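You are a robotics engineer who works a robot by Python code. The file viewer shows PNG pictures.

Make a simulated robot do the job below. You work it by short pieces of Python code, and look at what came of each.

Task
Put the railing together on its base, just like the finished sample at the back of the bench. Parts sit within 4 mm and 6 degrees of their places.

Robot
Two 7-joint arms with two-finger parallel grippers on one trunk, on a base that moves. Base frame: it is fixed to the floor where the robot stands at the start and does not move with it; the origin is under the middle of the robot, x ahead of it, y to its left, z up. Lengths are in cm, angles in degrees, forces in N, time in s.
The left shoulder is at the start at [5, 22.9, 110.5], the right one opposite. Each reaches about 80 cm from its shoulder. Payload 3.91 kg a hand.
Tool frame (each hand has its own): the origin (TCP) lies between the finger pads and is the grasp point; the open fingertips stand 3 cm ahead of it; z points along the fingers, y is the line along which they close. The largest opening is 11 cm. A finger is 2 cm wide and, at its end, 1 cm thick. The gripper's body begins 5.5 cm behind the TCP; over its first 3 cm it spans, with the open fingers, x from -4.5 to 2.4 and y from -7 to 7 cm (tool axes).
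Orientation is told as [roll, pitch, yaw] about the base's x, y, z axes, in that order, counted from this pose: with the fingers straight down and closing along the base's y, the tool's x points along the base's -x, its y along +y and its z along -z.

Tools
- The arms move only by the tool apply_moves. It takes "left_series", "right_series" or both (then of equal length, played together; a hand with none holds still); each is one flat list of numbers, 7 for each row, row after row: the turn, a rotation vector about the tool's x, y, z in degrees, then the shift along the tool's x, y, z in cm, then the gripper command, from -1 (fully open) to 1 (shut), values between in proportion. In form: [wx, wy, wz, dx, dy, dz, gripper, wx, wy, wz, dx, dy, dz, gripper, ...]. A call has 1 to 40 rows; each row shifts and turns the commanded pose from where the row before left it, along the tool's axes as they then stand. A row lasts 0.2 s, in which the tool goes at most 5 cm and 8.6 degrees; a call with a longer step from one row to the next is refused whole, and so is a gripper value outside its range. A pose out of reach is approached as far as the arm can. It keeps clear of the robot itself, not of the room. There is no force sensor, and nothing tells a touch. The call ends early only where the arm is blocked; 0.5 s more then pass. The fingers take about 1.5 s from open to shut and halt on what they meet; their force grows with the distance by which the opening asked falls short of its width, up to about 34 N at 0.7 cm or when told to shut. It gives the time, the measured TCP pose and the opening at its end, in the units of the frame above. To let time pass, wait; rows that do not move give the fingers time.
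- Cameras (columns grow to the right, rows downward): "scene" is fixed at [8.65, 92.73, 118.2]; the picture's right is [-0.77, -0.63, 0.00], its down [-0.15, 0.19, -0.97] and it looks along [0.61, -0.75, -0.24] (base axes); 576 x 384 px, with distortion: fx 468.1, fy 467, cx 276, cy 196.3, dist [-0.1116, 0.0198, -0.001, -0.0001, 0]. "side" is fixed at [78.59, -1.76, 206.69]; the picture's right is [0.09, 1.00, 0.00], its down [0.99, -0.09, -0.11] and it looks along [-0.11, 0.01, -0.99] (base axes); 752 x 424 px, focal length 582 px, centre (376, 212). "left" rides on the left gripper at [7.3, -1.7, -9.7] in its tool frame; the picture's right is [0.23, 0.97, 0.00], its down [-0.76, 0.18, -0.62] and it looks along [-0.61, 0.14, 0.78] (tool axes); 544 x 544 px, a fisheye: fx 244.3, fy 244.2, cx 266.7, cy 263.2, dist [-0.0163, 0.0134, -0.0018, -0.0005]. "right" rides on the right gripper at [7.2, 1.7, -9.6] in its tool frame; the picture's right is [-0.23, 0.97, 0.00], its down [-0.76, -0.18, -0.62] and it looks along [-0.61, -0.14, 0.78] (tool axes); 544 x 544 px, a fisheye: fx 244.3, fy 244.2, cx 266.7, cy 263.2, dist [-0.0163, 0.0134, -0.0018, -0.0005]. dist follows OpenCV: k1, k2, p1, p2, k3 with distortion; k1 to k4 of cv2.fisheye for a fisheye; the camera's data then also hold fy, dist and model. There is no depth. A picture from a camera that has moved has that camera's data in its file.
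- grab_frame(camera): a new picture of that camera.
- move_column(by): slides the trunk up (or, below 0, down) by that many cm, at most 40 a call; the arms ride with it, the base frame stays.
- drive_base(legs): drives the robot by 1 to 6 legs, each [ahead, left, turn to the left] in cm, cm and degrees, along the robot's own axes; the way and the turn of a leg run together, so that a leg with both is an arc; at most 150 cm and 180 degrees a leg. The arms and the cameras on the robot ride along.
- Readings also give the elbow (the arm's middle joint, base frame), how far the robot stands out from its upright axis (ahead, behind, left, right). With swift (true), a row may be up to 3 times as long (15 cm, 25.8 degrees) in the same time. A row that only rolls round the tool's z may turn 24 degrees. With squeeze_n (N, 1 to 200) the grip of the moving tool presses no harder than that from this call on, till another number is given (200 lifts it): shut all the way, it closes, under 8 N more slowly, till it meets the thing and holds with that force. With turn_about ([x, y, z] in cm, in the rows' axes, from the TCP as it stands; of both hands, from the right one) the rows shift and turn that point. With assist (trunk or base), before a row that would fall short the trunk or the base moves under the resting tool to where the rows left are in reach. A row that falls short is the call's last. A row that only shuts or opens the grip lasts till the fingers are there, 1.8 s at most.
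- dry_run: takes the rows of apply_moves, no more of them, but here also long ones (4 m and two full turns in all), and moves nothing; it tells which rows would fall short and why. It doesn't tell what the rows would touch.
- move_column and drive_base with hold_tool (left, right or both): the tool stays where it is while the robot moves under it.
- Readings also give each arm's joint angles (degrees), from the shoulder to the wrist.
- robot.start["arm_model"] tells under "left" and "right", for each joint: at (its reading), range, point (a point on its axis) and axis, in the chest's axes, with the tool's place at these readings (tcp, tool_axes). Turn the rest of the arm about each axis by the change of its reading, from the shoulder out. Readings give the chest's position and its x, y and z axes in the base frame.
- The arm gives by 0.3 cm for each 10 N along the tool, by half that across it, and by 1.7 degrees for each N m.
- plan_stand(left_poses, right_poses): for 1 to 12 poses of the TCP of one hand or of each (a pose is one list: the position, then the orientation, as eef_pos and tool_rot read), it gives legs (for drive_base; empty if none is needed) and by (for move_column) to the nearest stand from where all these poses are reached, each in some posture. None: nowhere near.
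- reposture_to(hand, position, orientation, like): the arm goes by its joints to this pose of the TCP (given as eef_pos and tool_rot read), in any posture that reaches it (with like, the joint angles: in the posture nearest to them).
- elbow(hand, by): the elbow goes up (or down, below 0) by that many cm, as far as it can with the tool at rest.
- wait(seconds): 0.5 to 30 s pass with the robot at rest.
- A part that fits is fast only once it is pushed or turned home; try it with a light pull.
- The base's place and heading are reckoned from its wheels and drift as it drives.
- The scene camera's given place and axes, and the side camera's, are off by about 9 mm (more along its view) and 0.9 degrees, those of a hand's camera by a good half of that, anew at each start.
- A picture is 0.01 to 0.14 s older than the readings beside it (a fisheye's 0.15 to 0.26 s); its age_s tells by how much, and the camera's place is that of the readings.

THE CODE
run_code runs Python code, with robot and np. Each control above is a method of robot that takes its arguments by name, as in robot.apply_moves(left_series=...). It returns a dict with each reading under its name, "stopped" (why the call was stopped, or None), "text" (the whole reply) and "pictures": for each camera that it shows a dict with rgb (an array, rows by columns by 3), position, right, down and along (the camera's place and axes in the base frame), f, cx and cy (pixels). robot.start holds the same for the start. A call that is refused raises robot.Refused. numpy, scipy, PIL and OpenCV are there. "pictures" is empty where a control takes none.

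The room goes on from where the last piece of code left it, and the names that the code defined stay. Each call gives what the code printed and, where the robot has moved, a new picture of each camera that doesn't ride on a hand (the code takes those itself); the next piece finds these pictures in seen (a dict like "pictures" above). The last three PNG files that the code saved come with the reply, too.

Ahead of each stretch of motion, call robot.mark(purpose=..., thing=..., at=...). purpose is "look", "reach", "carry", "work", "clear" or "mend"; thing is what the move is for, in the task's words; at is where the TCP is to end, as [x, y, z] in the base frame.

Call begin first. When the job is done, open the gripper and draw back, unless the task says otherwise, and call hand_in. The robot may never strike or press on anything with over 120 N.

Request:
begin()

```text
The code runs in /workdir/runs/start0.
time: 0.0
left_eef_pos: [36.39, 37.72, 110.14]
left_tool_rot: [0.0, 0.0, 0.0]
left_gripper_width: 10.98
left_joint angles: [-4.9, 123.5, 17.9, 107.1, 125.2, -90.3, 24.0]
left_elbow: [8.55, 48.18, 127.94]
right_eef_pos: [35.25, -2.05, 110.83]
right_tool_rot: [0.0, 0.0, -0.1]
right_gripper_width: 10.99
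right_joint angles: [108.4, 17.9, -73.9, 102.2, -67.4, 106.5, -89.9]
right_elbow: [33.26, -30.62, 120.39]
trunk travel left (down, up): [-32.5, 17.8]
robot x, y, heading: [-0.05, 0.07, -0.0]
stands out: [41.0, 29.5, 55.7, 36.5]
chest position: [-0.05, 0.01, 110.56]
chest axes: [[1.0, 0.0, 0.0], [0.0, 1.0, 0.0], [0.0, 0.0, 1.0]]
at 0 s; pictures: scene, side
```

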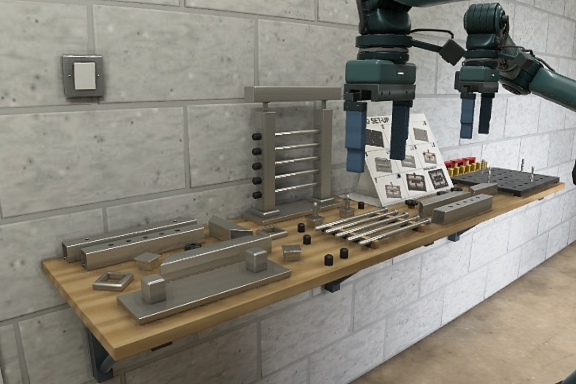

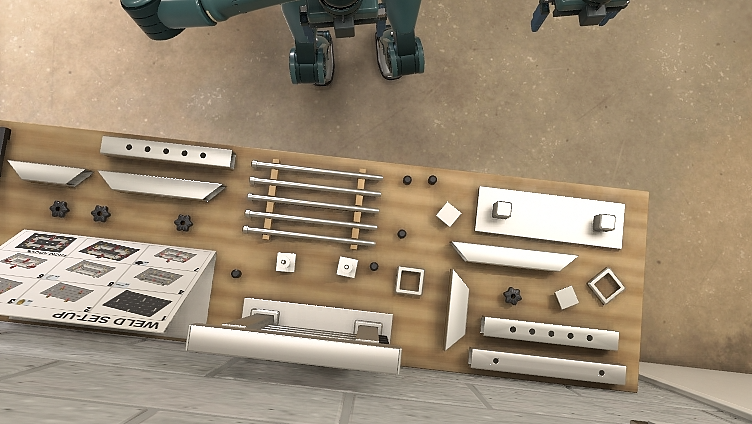

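```python
import cv2, json
from PIL import Image
print(robot.start.keys())
for k,v in robot.start.items():
    if k not in ('pictures','text'): print(k, v)
for k,v in robot.start['pictures'].items():
    print(k, {a:b for a,b in v.items() if a!='rgb'})
def save(img,name,s=1,crop=None):
    if crop is not None:
        x0,y0,x1,y1=crop; img=img[y0:y1,x0:x1]
    if s!=1: img=cv2.resize(img,None,fx=s,fy=s,interpolation=cv2.INTER_CUBIC)
    Image.fromarray(img).save(name)
P0=robot.start['pictures']
save(P0['side']['rgb'],'side_a.png',4,(220,140,660,410))
save(P0['scene']['rgb'],'scene_a.png',4,(30,70,460,350))
r=robot.grab_frame(camera='left')
print({a:b for a,b in r['pictures']['left'].items() if a!='rgb'})
L0=r['pictures']['left']
r=robot.grab_frame(camera='right')
R0=r['pictures']['right']
save(np.hstack([L0['rgb'],R0['rgb']]),'hands.png',1.7)
```

```text
dict_keys(['stopped', 'text', 'time', 'left_eef_pos', 'left_tool_rot', 'left_gripper_width', 'left_joint angles', 'left_elbow', 'right_eef_pos', 'right_tool_rot', 'right_gripper_width', 'right_joint angles', 'right_elbow', 'trunk travel left (down, up)', 'robot x, y, heading', 'stands out', 'chest position', 'chest axes', 'pictures', 'arm_model'])
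stopped None
time 0.0
left_eef_pos [36.39, 37.72, 110.14]
left_tool_rot [0.0, 0.0, 0.0]
left_gripper_width 10.98
left_joint angles [-4.9, 123.5, 17.9, 107.1, 125.2, -90.3, 24.0]
left_elbow [8.55, 48.18, 127.94]
right_eef_pos [35.25, -2.05, 110.83]
right_tool_rot [0.0, 0.0, -0.1]
right_gripper_width 10.99
right_joint angles [108.4, 17.9, -73.9, 102.2, -67.4, 106.5, -89.9]
right_elbow [33.26, -30.62, 120.39]
trunk travel left (down, up) [-32.5, 17.8]
robot x, y, heading [-0.05, 0.07, -0.0]
stands out [41.0, 29.5, 55.7, 36.5]
chest position [-0.05, 0.01, 110.56]
chest axes [[1.0, 0.0, 0.0], [0.0, 1.0, 0.0], [0.0, 0.0, 1.0]]
arm_model {'left': {'at': [-4.87, 123.49, 17.9, 107.06, 125.23, -90.3, 24.02], 'range': [[-66.0, 170.0], [-23.0, 147.0], [-147.0, 147.0], [2.0, 144.0], [-164.0, 164.0], [-115.0, 115.0], [-172.0, 172.0]], 'point': [[5.0, 16.46, 0.0], [5.0, 22.9, 0.0], [5.44, 30.66, 5.11], [8.39, 48.41, 17.39], [17.82, 46.0, 18.6], [36.46, 37.7, 18.71], [36.46, 37.7, 13.21]], 'axis': [[0.0, -1.0, 0.0], [0.9964, 0.0, -0.0849], [-0.0469, -0.8339, -0.5498], [0.2388, 0.5251, -0.8168], [-0.9135, 0.4068, -0.0056], [-0.4068, -0.9135, 0.0], [-0.0002, 0.0001, 1.0]], 'slides': [False, False, False, False, False, False, False], 'tcp': [36.46, 37.7, -0.29], 'tool_axes': [[-1.0, -0.0004, -0.0002], [-0.0004, 1.0, -0.0001], [0.0002, -0.0001, -1.0]]}, 'right': {'at': [108.42, 17.95, -73.95, 102.17, -67.37, 106.49, -89.89], 'range': [[-66.0, 170.0], [-23.0, 147.0], [-147.0, 147.0], [2.0, 144.0], [-164.0, 164.0], [-115.0, 115.0], [-172.0, 172.0]], 'point': [[5.0, -16.46, 0.0], [5.0, -22.9, 0.0], [13.39, -25.77, 2.8], [33.37, -30.62, 10.03], [35.2, -21.64, 13.5], [35.18, -2.08, 19.31], [35.18, -2.08, 13.81]], 'axis': [[0.0, -1.0, 0.0], [0.316, 0.0, -0.9488], [0.9026, -0.3081, 0.3006], [-0.3845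, -0.2631, 0.8848], [-0.001, 0.9586, 0.2846], [-1.0, -0.001, -0.0001], [0.0001, 0.0007, -1.0]], 'slides': [False, False, False, False, False, False, False], 'tcp': [35.19, -2.07, 0.31], 'tool_axes': [[-1.0, 0.0008, -0.0001], [0.0008, 1.0, 0.0007], [0.0001, 0.0007, -1.0]]}}
scene {'position': array([  8.65,  92.73, 118.2 ]), 'right': array([-0.774 , -0.6331,  0.    ]), 'down': array([-0.1525,  0.1865, -0.9705]), 'along': array([ 0.6145, -0.7512, -0.2409]), 'f': 468.1, 'cx': 276.0, 'cy': 196.3, 'fy': 467.0, 'dist': array([-1.116e-01,  1.980e-02, -1.000e-03, -1.000e-04,  0.000e+00]), 'model': 'radial', 'age_s': 0.086}
right {'position': array([ 28.06,  -0.33, 120.59]), 'right': array([2.278e-01, 9.738e-01, 4.000e-04]), 'down': array([ 0.7618, -0.1784,  0.6228]), 'along': array([ 0.6065, -0.1415, -0.7824]), 'f': 244.3, 'cx': 266.7, 'cy': 263.2, 'fy': 244.2, 'dist': array([-0.0163,  0.0134, -0.0018, -0.0005]), 'model': 'fisheye', 'age_s': 0.239}
left {'position': array([ 29.12,  36.03, 120.04]), 'right': array([-2.269e-01,  9.740e-01,  3.000e-04]), 'down': array([0.7616, 0.1772, 0.6234]), 'along': array([ 0.6071,  0.1417, -0.7819]), 'f': 244.3, 'cx': 266.7, 'cy': 263.2, 'fy': 244.2, 'dist': array([-0.0163,  0.0134, -0.0018, -0.0005]), 'model': 'fisheye', 'age_s': 0.203}
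side {'position': array([ 78.59,  -1.76, 206.69]), 'right': array([0.0907, 0.9959, 0.    ]), 'down': array([ 0.9896, -0.0902, -0.1125]), 'along': array([-0.112 ,  0.0102, -0.9937]), 'f': 582.5, 'cx': 376.0, 'cy': 212.0, 'age_s': 0.103}
{'position': array([ 29.12,  36.03, 120.04]), 'right': array([-2.269e-01,  9.740e-01,  3.000e-04]), 'down': array([0.7616, 0.1772, 0.6234]), 'along': array([ 0.6071,  0.1417, -0.7819]), 'f': 244.3, 'cx': 266.7, 'cy': 263.2, 'fy': 244.2, 'dist': array([-0.0163,  0.0134, -0.0018, -0.0005]), 'model': 'fisheye', 'age_s': 0.203}
at 0 s; pictures: side_a.png, scene_a.png, hands.png
```

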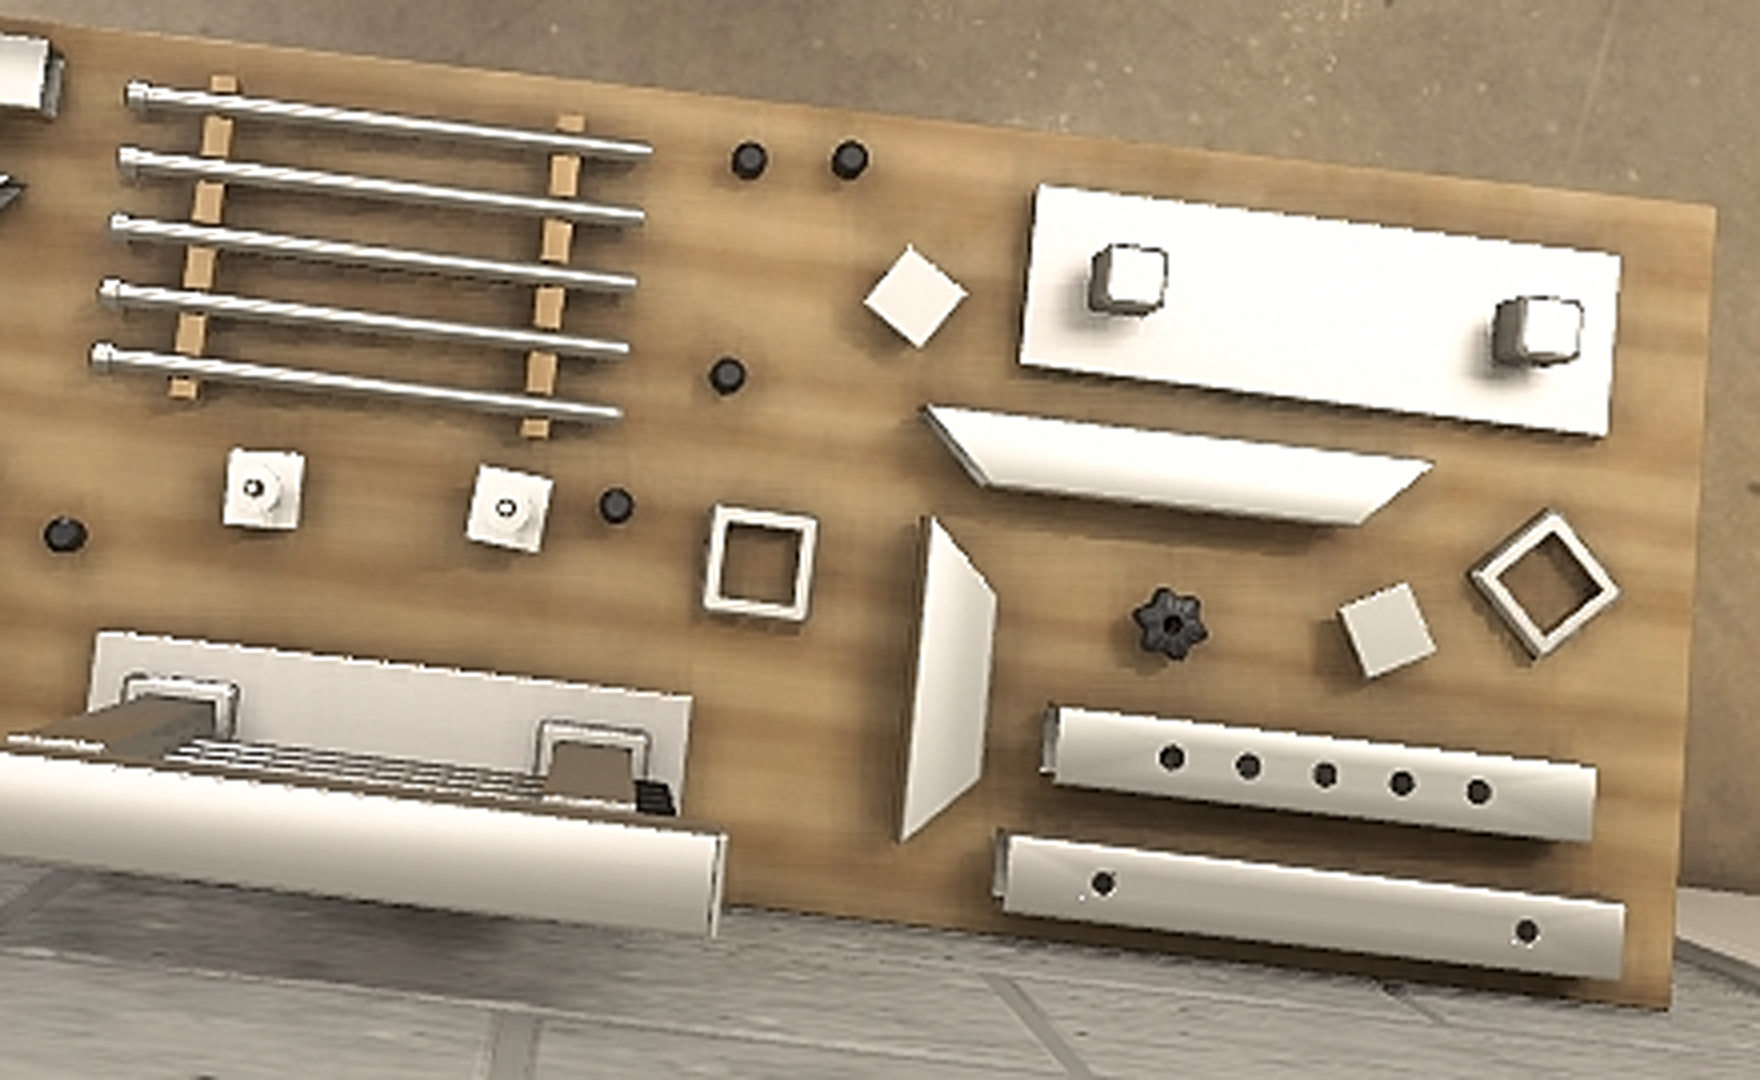

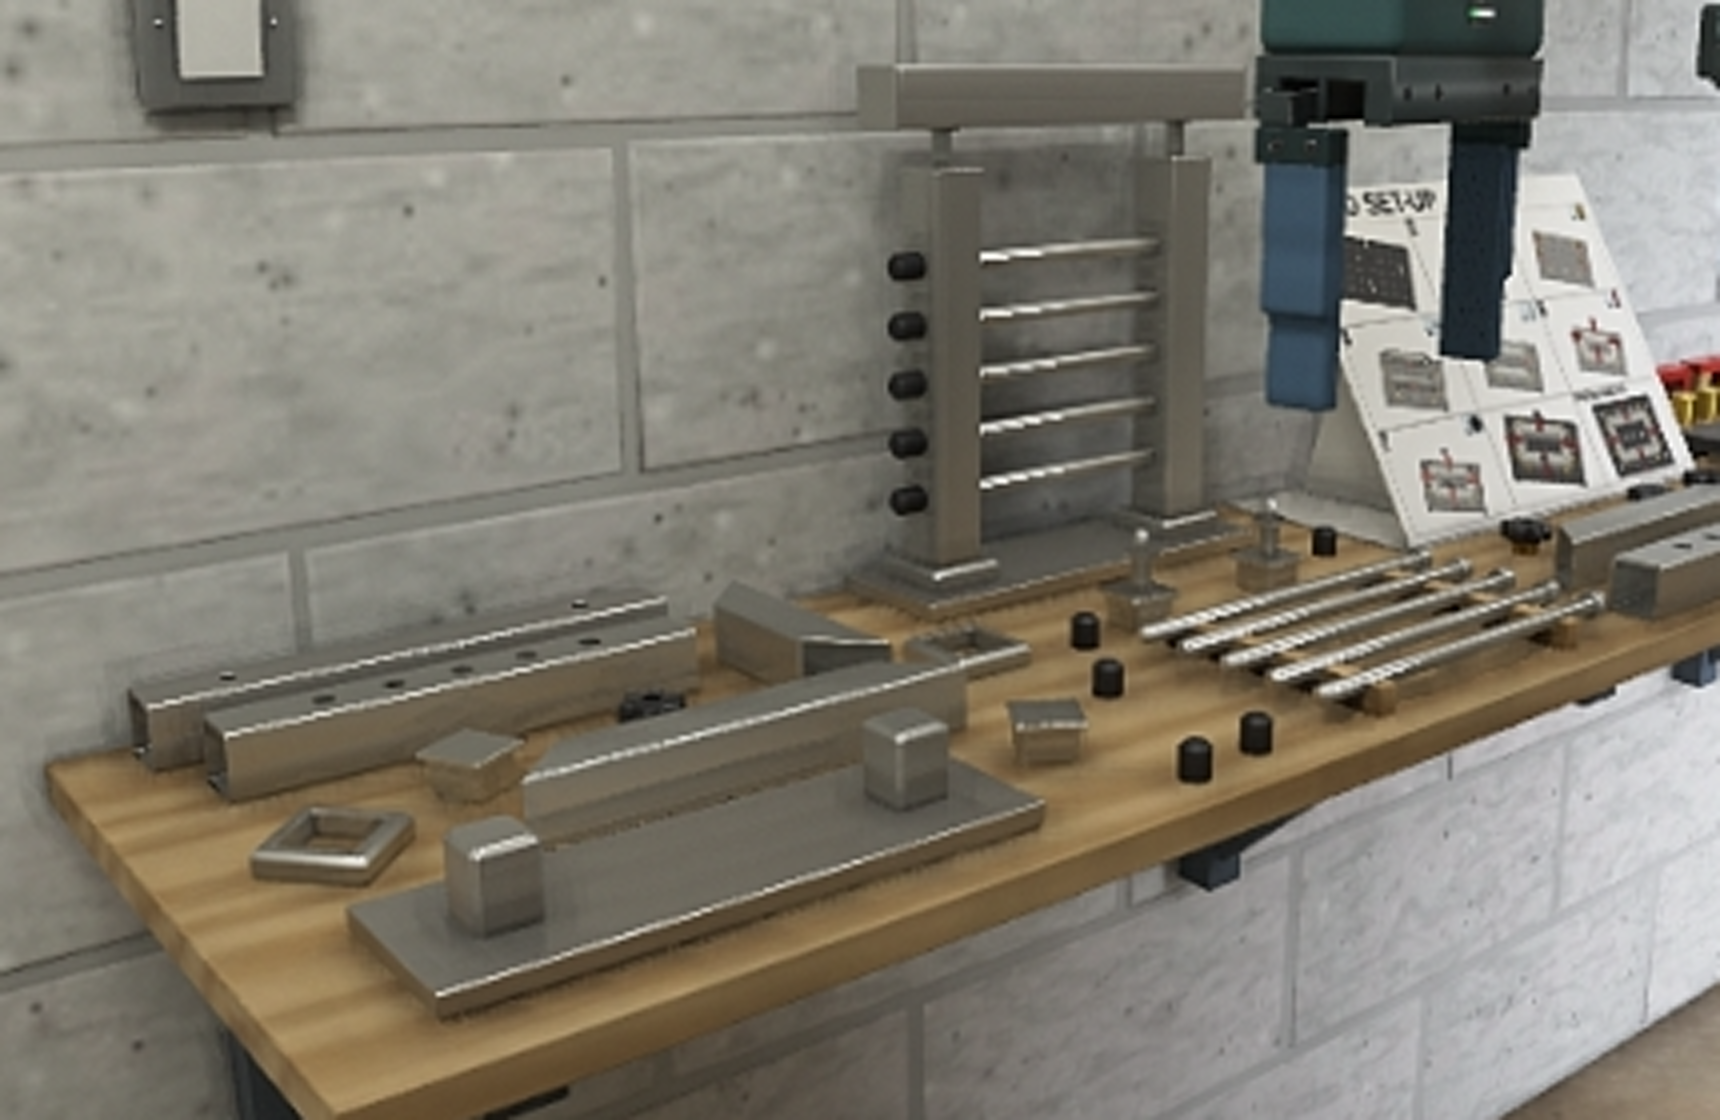

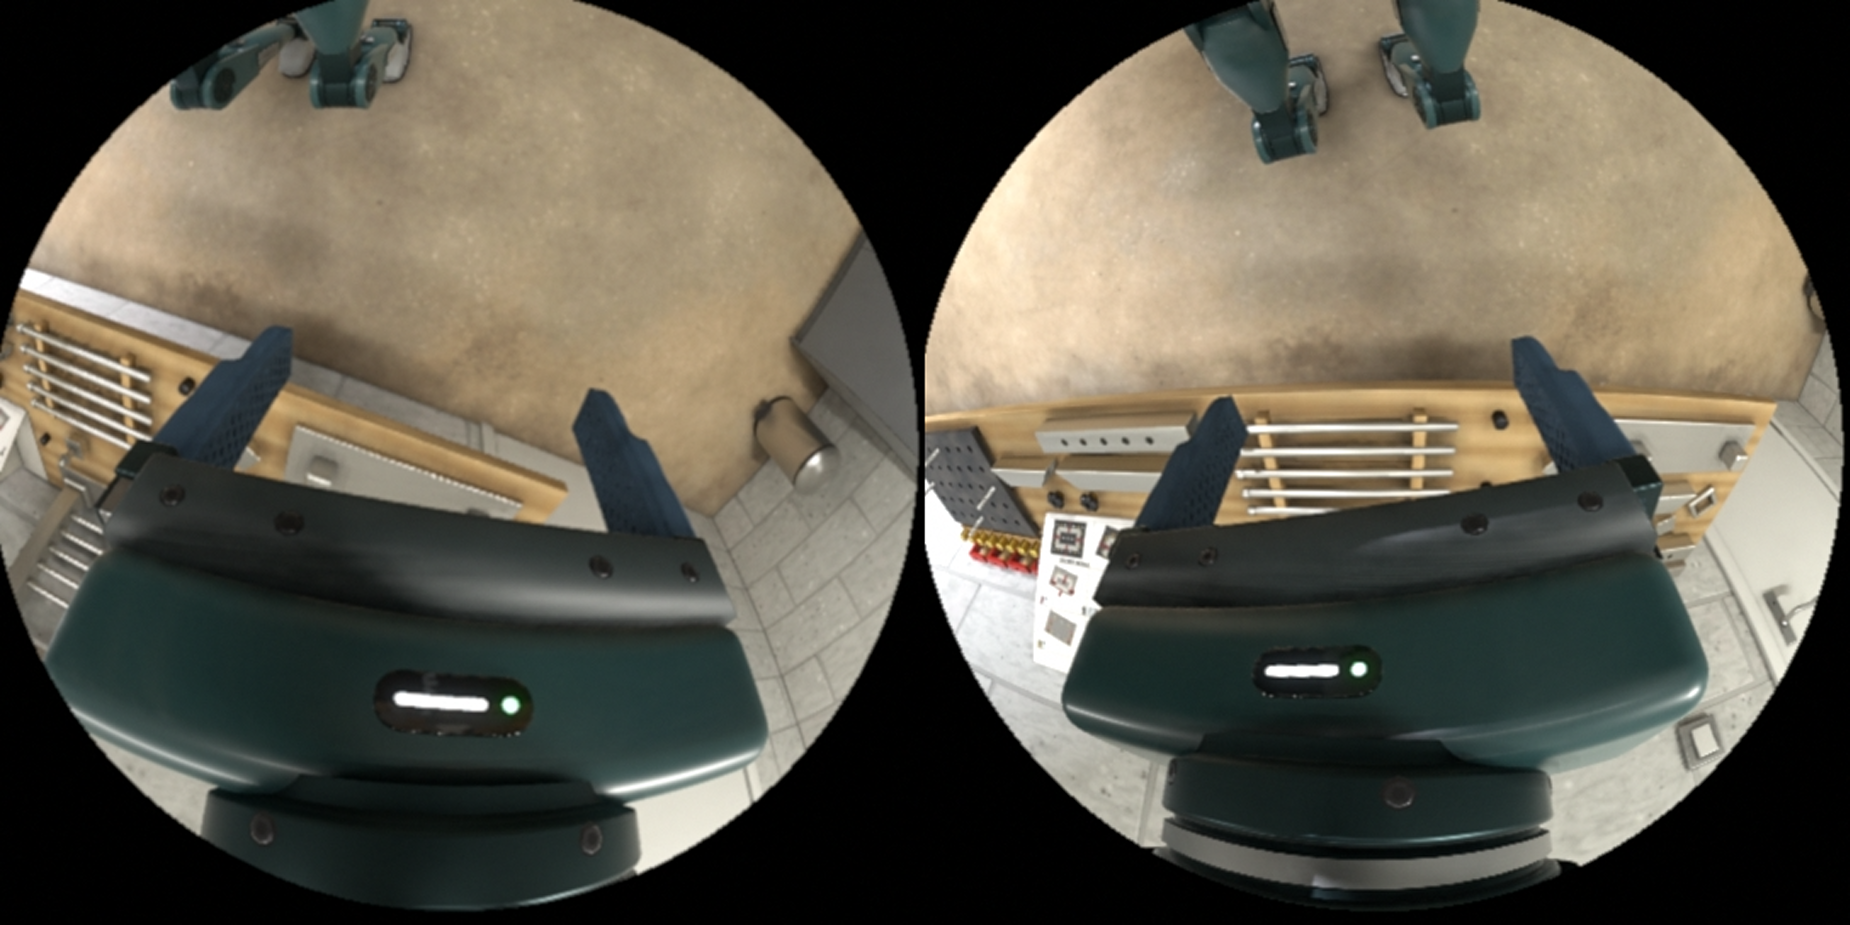

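```python
def avg(cam,n=6):
    acc=None
    for i in range(n):
        p=robot.grab_frame(camera=cam)['pictures'][cam]
        acc=p['rgb'].astype(float) if acc is None else acc+p['rgb']
    p=dict(p); p['rgb']=np.clip(acc/n+.5,0,255).astype(np.uint8); return p
SC=avg('scene',8); SD=avg('side',8)
save(SC['rgb'],'scene_b.png',8,(225,70,375,235))
save(SD['rgb'],'side_b.png',7,(170,230,440,400))
save(SD['rgb'],'side_c.png',6,(0,110,270,340))
```

```text
at 0 s; pictures: scene_b.png, side_b.png, side_c.png
```

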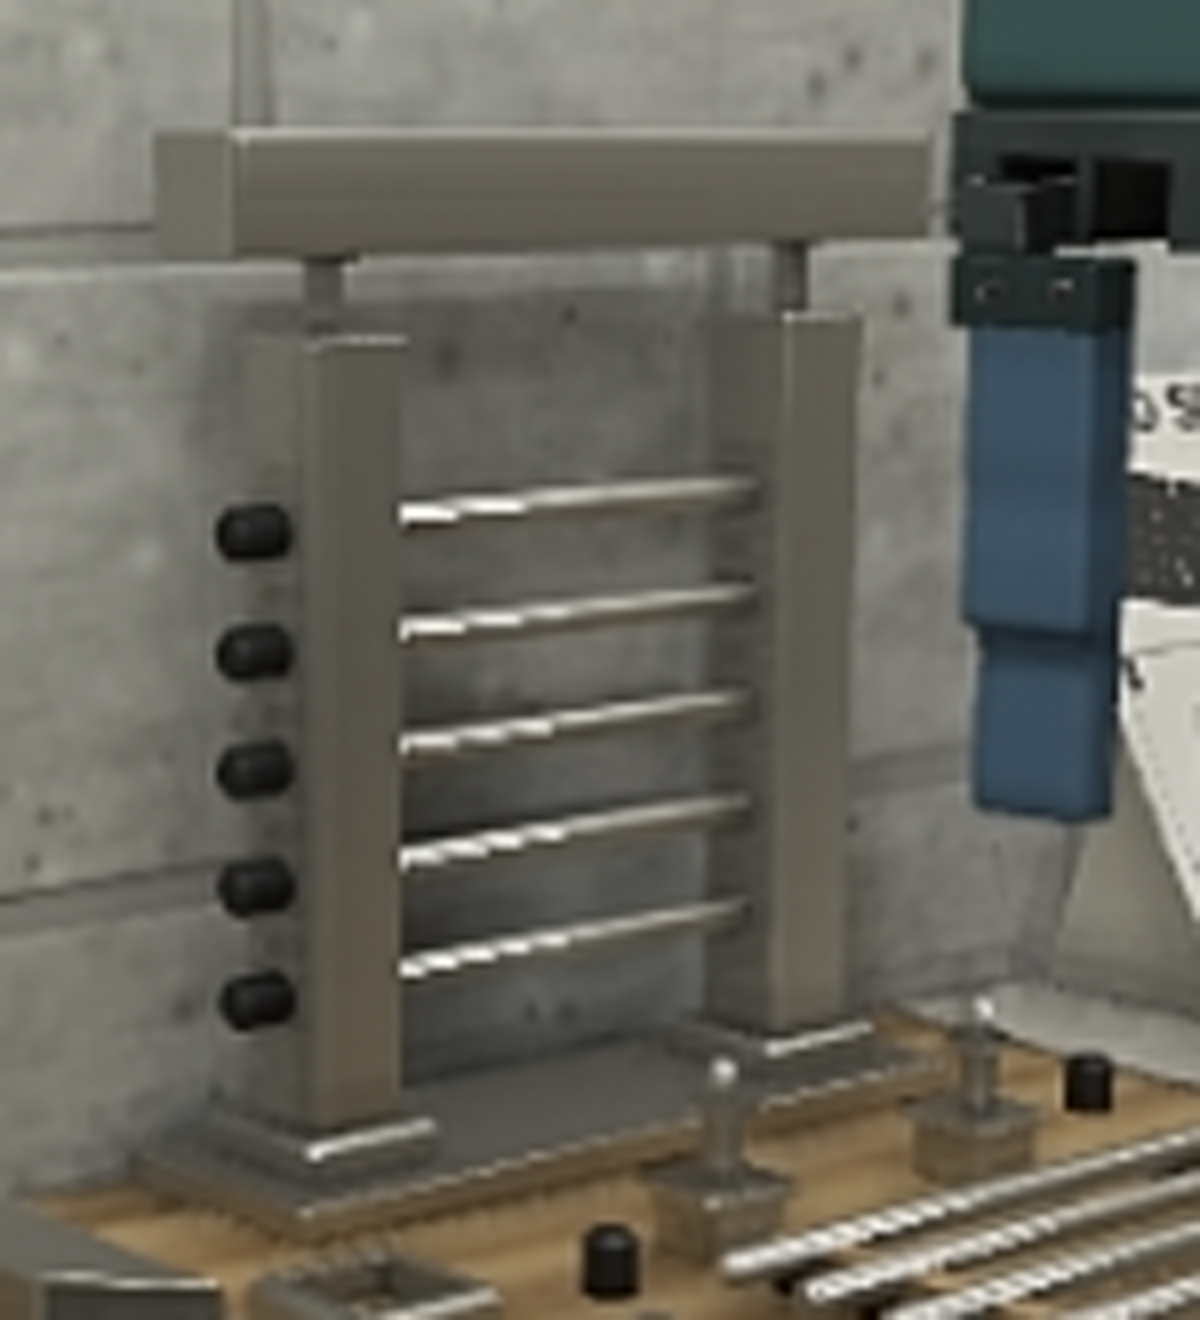

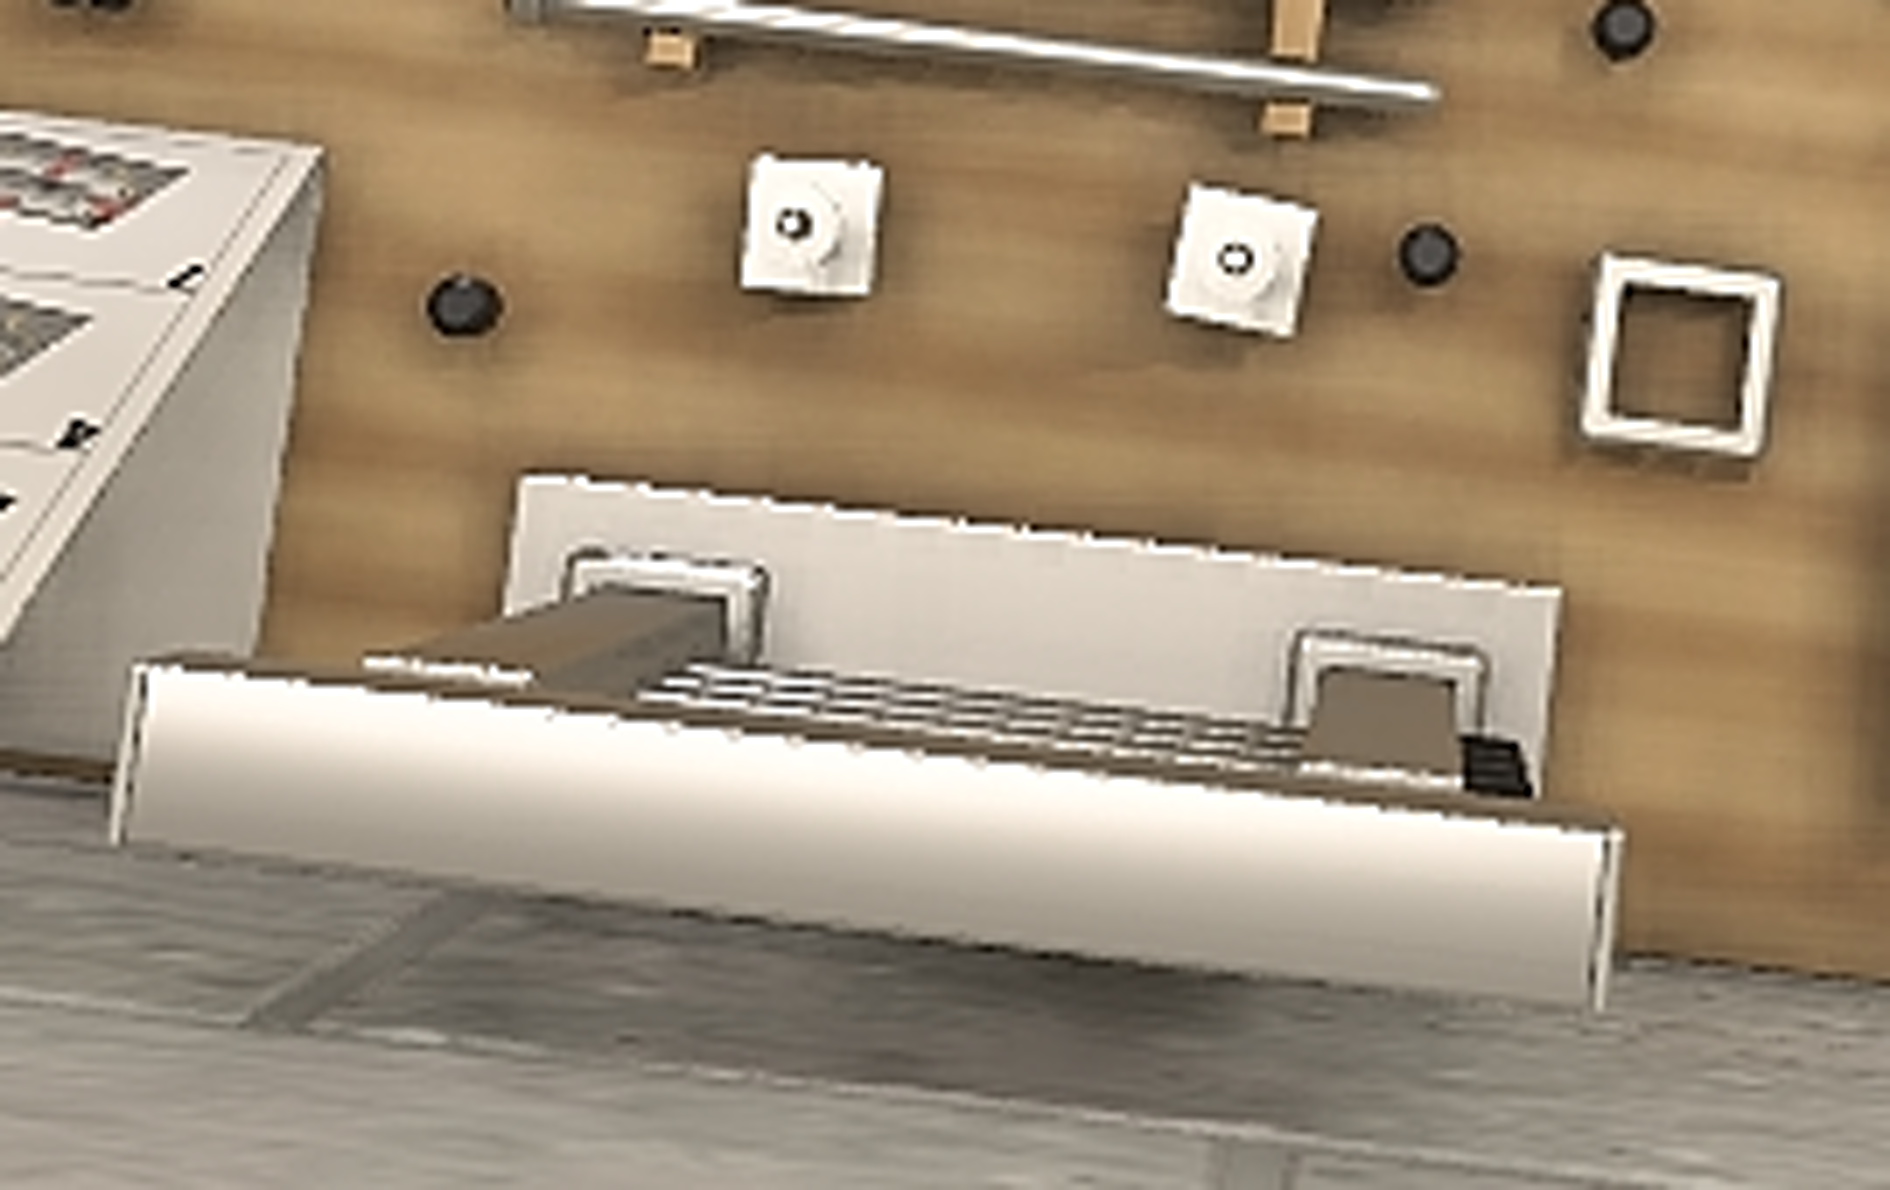

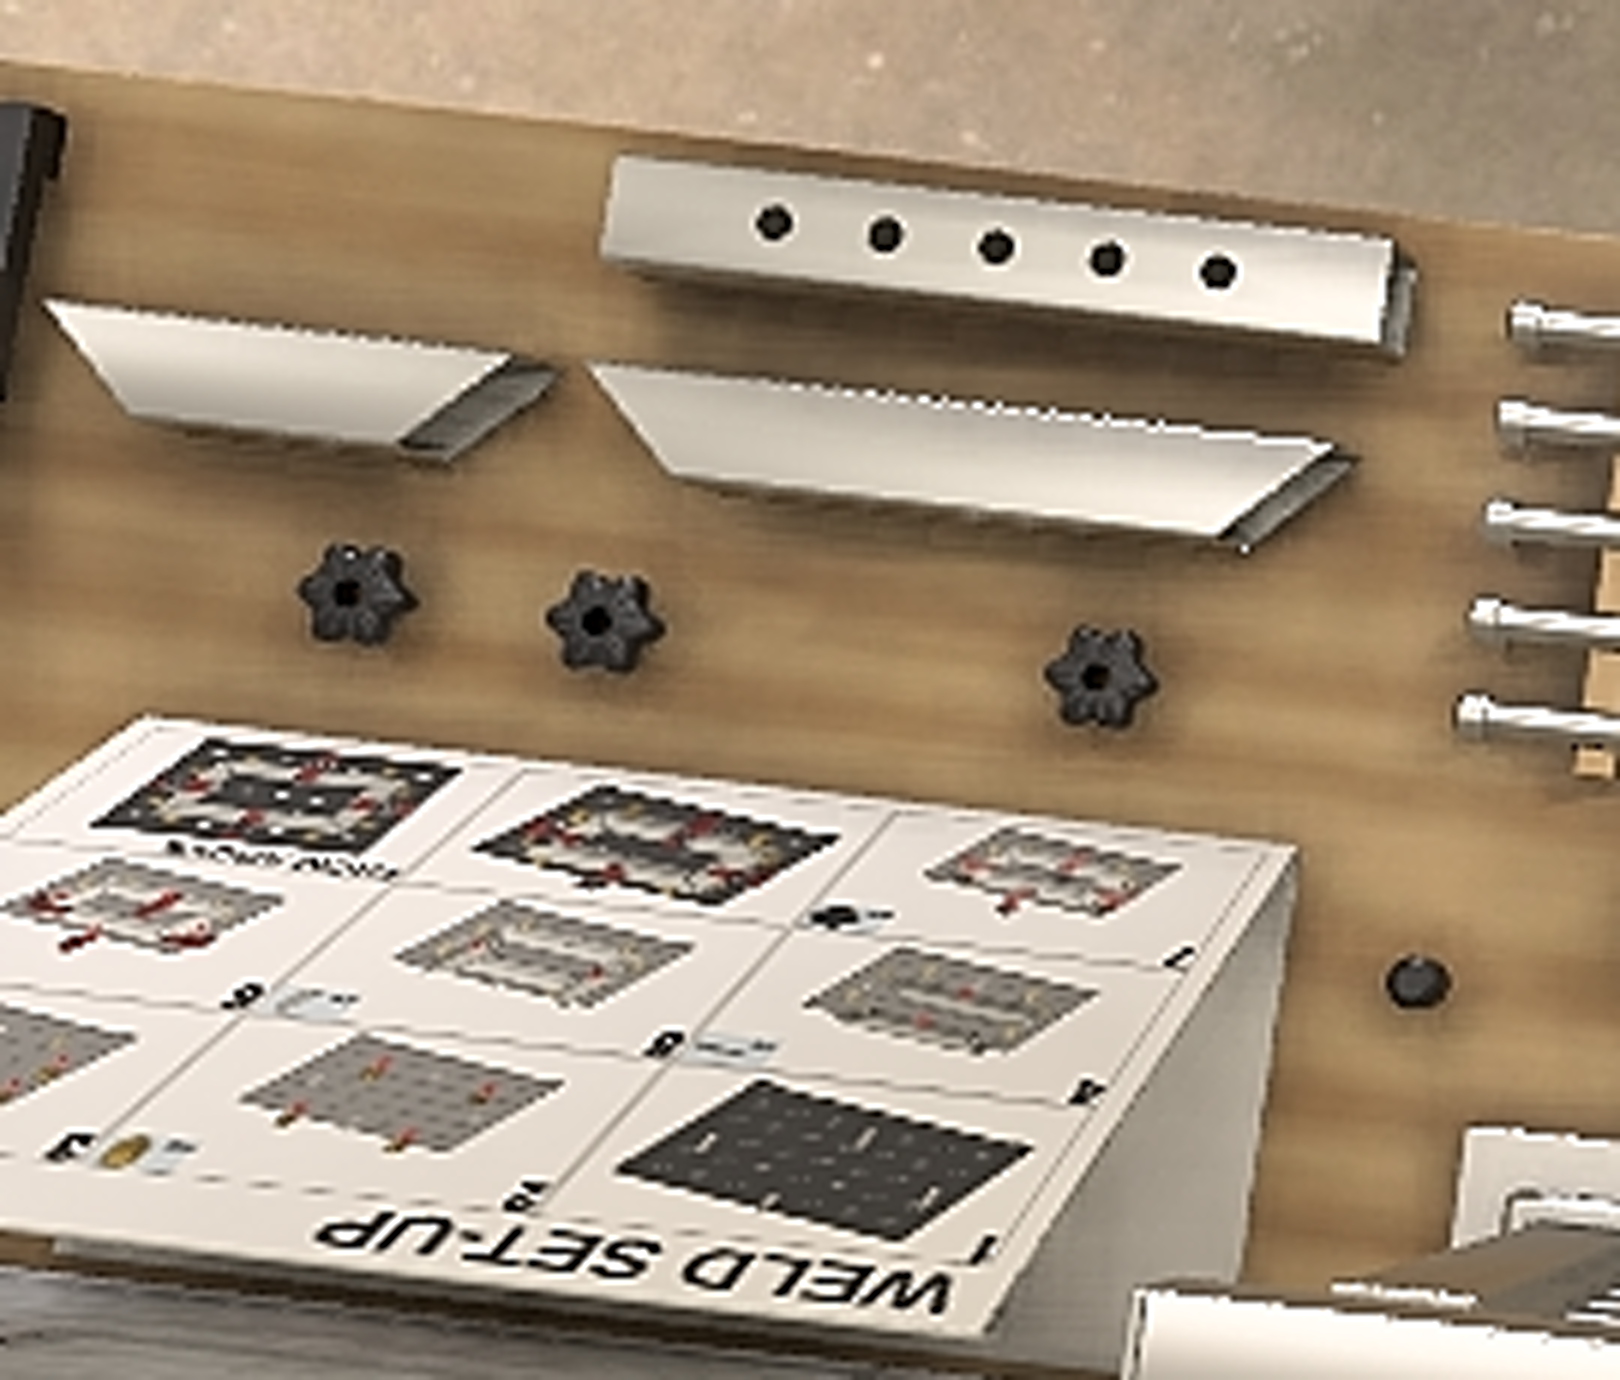

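```python
from scipy.spatial.transform import Rotation as Rot
from scipy.optimize import least_squares
np.set_printoptions(precision=2,suppress=True,linewidth=160)
def camR(p): 
    M=np.array([p['right'],p['down'],p['along']]).T
    u,s,vt=np.linalg.svd(M); return u@vt
def proj(p,X):
    X=np.atleast_2d(np.array(X,float))
    c=(X-p['position'])@camR(p)
    m=p.get('model')
    fy=p.get('fy',p['f'])
    if m=='fisheye':
        r=np.hypot(c[:,0],c[:,1]); th=np.arctan2(r,c[:,2]); k=p['dist']
        td=th*(1+k[0]*th**2+k[1]*th**4+k[2]*th**6+k[3]*th**8)
        s=td/np.maximum(r,1e-9); x=c[:,0]*s; y=c[:,1]*s
    else:
        x=c[:,0]/c[:,2]; y=c[:,1]/c[:,2]
        if m=='radial':
            k1,k2,p1,p2,k3=p['dist']; r2=x*x+y*y; g=1+k1*r2+k2*r2*r2+k3*r2**3
            x,y=x*g+2*p1*x*y+p2*(r2+2*x*x), y*g+p1*(r2+2*y*y)+2*p2*x*y
    return np.stack([p['f']*x+p['cx'],fy*y+p['cy']],1)
def ray(p,uv):
    uv=np.atleast_2d(np.array(uv,float)); fy=p.get('fy',p['f'])
    x=(uv[:,0]-p['cx'])/p['f']; y=(uv[:,1]-p['cy'])/fy; m=p.get('model')
    if m=='fisheye':
        td=np.hypot(x,y); th=td.copy(); k=p['dist']
        for i in range(20): th=td/(1+k[0]*th**2+k[1]*th**4+k[2]*th**6+k[3]*th**8)
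        s=np.sin(th)/np.maximum(td,1e-9); d=np.stack([x*s,y*s,np.cos(th)],1)
    else:
        if m=='radial':
            k1,k2,p1,p2,k3=p['dist']; x0,y0=x.copy(),y.copy()
            for i in range(20):
                r2=x*x+y*y; g=1+k1*r2+k2*r2*r2+k3*r2**3
                x,y=(x0-2*p1*x*y-p2*(r2+2*x*x))/g,(y0-p1*(r2+2*y*y)-2*p2*x*y)/g
        d=np.stack([x,y,np.ones_like(x)],1); d/=np.linalg.norm(d,axis=1)[:,None]
    return d@camR(p).T
def onplane(p,uv,z,ax=2):
    d=ray(p,uv); t=(z-p['position'][ax])/d[:,ax]; r=p['position']+d*t[:,None]
    return r[0] if np.ndim(uv)==1 else r
def tri(*obs):
    A=np.zeros((3,3)); b=np.zeros(3)
    for p,uv in obs:
        d=ray(p,uv)[0]; M=np.eye(3)-np.outer(d,d); A+=M; b+=M@p['position']
    X=np.linalg.solve(A,b)
    return X,[float(np.linalg.norm(proj(p,X)[0]-uv).round(2)) for p,uv in obs]
def un(uv,s,crop): return np.array([(uv[0]+.5)/s-.5+crop[0],(uv[1]+.5)/s-.5+crop[1]])
sa=lambda u,v: un((u,v),4,(220,140)); ca=lambda u,v: un((u,v),4,(30,70))
pts={'base_fl':(sa(1620,257),ca(440,995)),'base_fr':(sa(1040,186),ca(1044,800)),'base_bl':(sa(1606,435),ca(349,908)),
'cap1':(sa(850,158),ca(1195,742)),'cap2':(sa(748,158),ca(1256,717)),'cap3':(sa(728,375),ca(1108,663)),'cap4':(sa(617,506),ca(1085,617)),'cap5':(sa(63,534),ca(1324,530)),
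'bench_fl':(sa(1716,209),ca(335,1115)),'bench_bl':(sa(1670,1010),ca(47,765)),
'h1':(sa(1478,791),ca(324,698)),'h5':(sa(1172,757),ca(590,642)),'r1':(sa(1527,931),ca(228,677)),'r2':(sa(1103,883),ca(580,604)),
'pin1':(sa(506,508),ca(1142,533)),'pin2':(sa(254,488),ca(1272,502)),'rodtip1':(sa(652,151),ca(1315,692)),'rodtip5':(sa(622,414),ca(1142,635)),
'srail_fl':(sa(727,835),ca(897,66))}
for k,(a,b) in pts.items(): print(k,*tri((SD,a),(SC,b)))
```

```text
base_fl [67.93 54.1  80.94] [3.08, 3.96]
base_fr [61.29 22.85 81.27] [2.56, 2.77]
base_bl [77.51 52.11 80.96] [3.66, 4.21]
cap1 [58.96 12.61 81.91] [2.64, 2.68]
cap2 [58.48  7.11 81.87] [2.75, 2.69]
cap3 [70.13  4.94 81.96] [2.91, 2.6]
cap4 [76.6  -1.59 82.01] [3.15, 2.59]
cap5 [ 75.49 -31.05  82.14] [3.44, 2.4]
bench_fl [65.64 60.55 79.31] [3.39, 4.74]
bench_bl [108.1   52.08  79.62] [4.86, 4.28]
h1 [95.32 41.86 83.88] [4.65, 4.21]
h5 [92.17 26.13 83.9 ] [4.07, 3.46]
r1 [102.58  43.51  83.84] [4.92, 4.22]
r2 [98.23 21.88 84.05] [4.54, 3.6]
pin1 [76.24 -7.3  86.57] [3.02, 2.33]
pin2 [ 74.01 -20.16  86.63] [2.66, 1.94]
rodtip1 [57.68  1.94 82.1 ] [2.78, 2.64]
rodtip5 [71.7  -0.92 81.96] [2.91, 2.47]
srail_fl [ 89.89   1.47 116.88] [3.71, 2.16]
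at 0 s; pictures: none, as the robot has not moved
```

```python
r=robot.grab_frame(camera='left'); print(r['text'])
L0=avg('left',6); R0=avg('right',6)
save(L0['rgb'],'l0.png',5,(0,140,360,380))
save(R0['rgb'],'r0.png',3.5,(0,190,544,480))
save(SD['rgb'],'side_d.png',6,(430,270,752,424))
```

```text
taken
at 0 s; pictures: l0.png, r0.png, side_d.png
```

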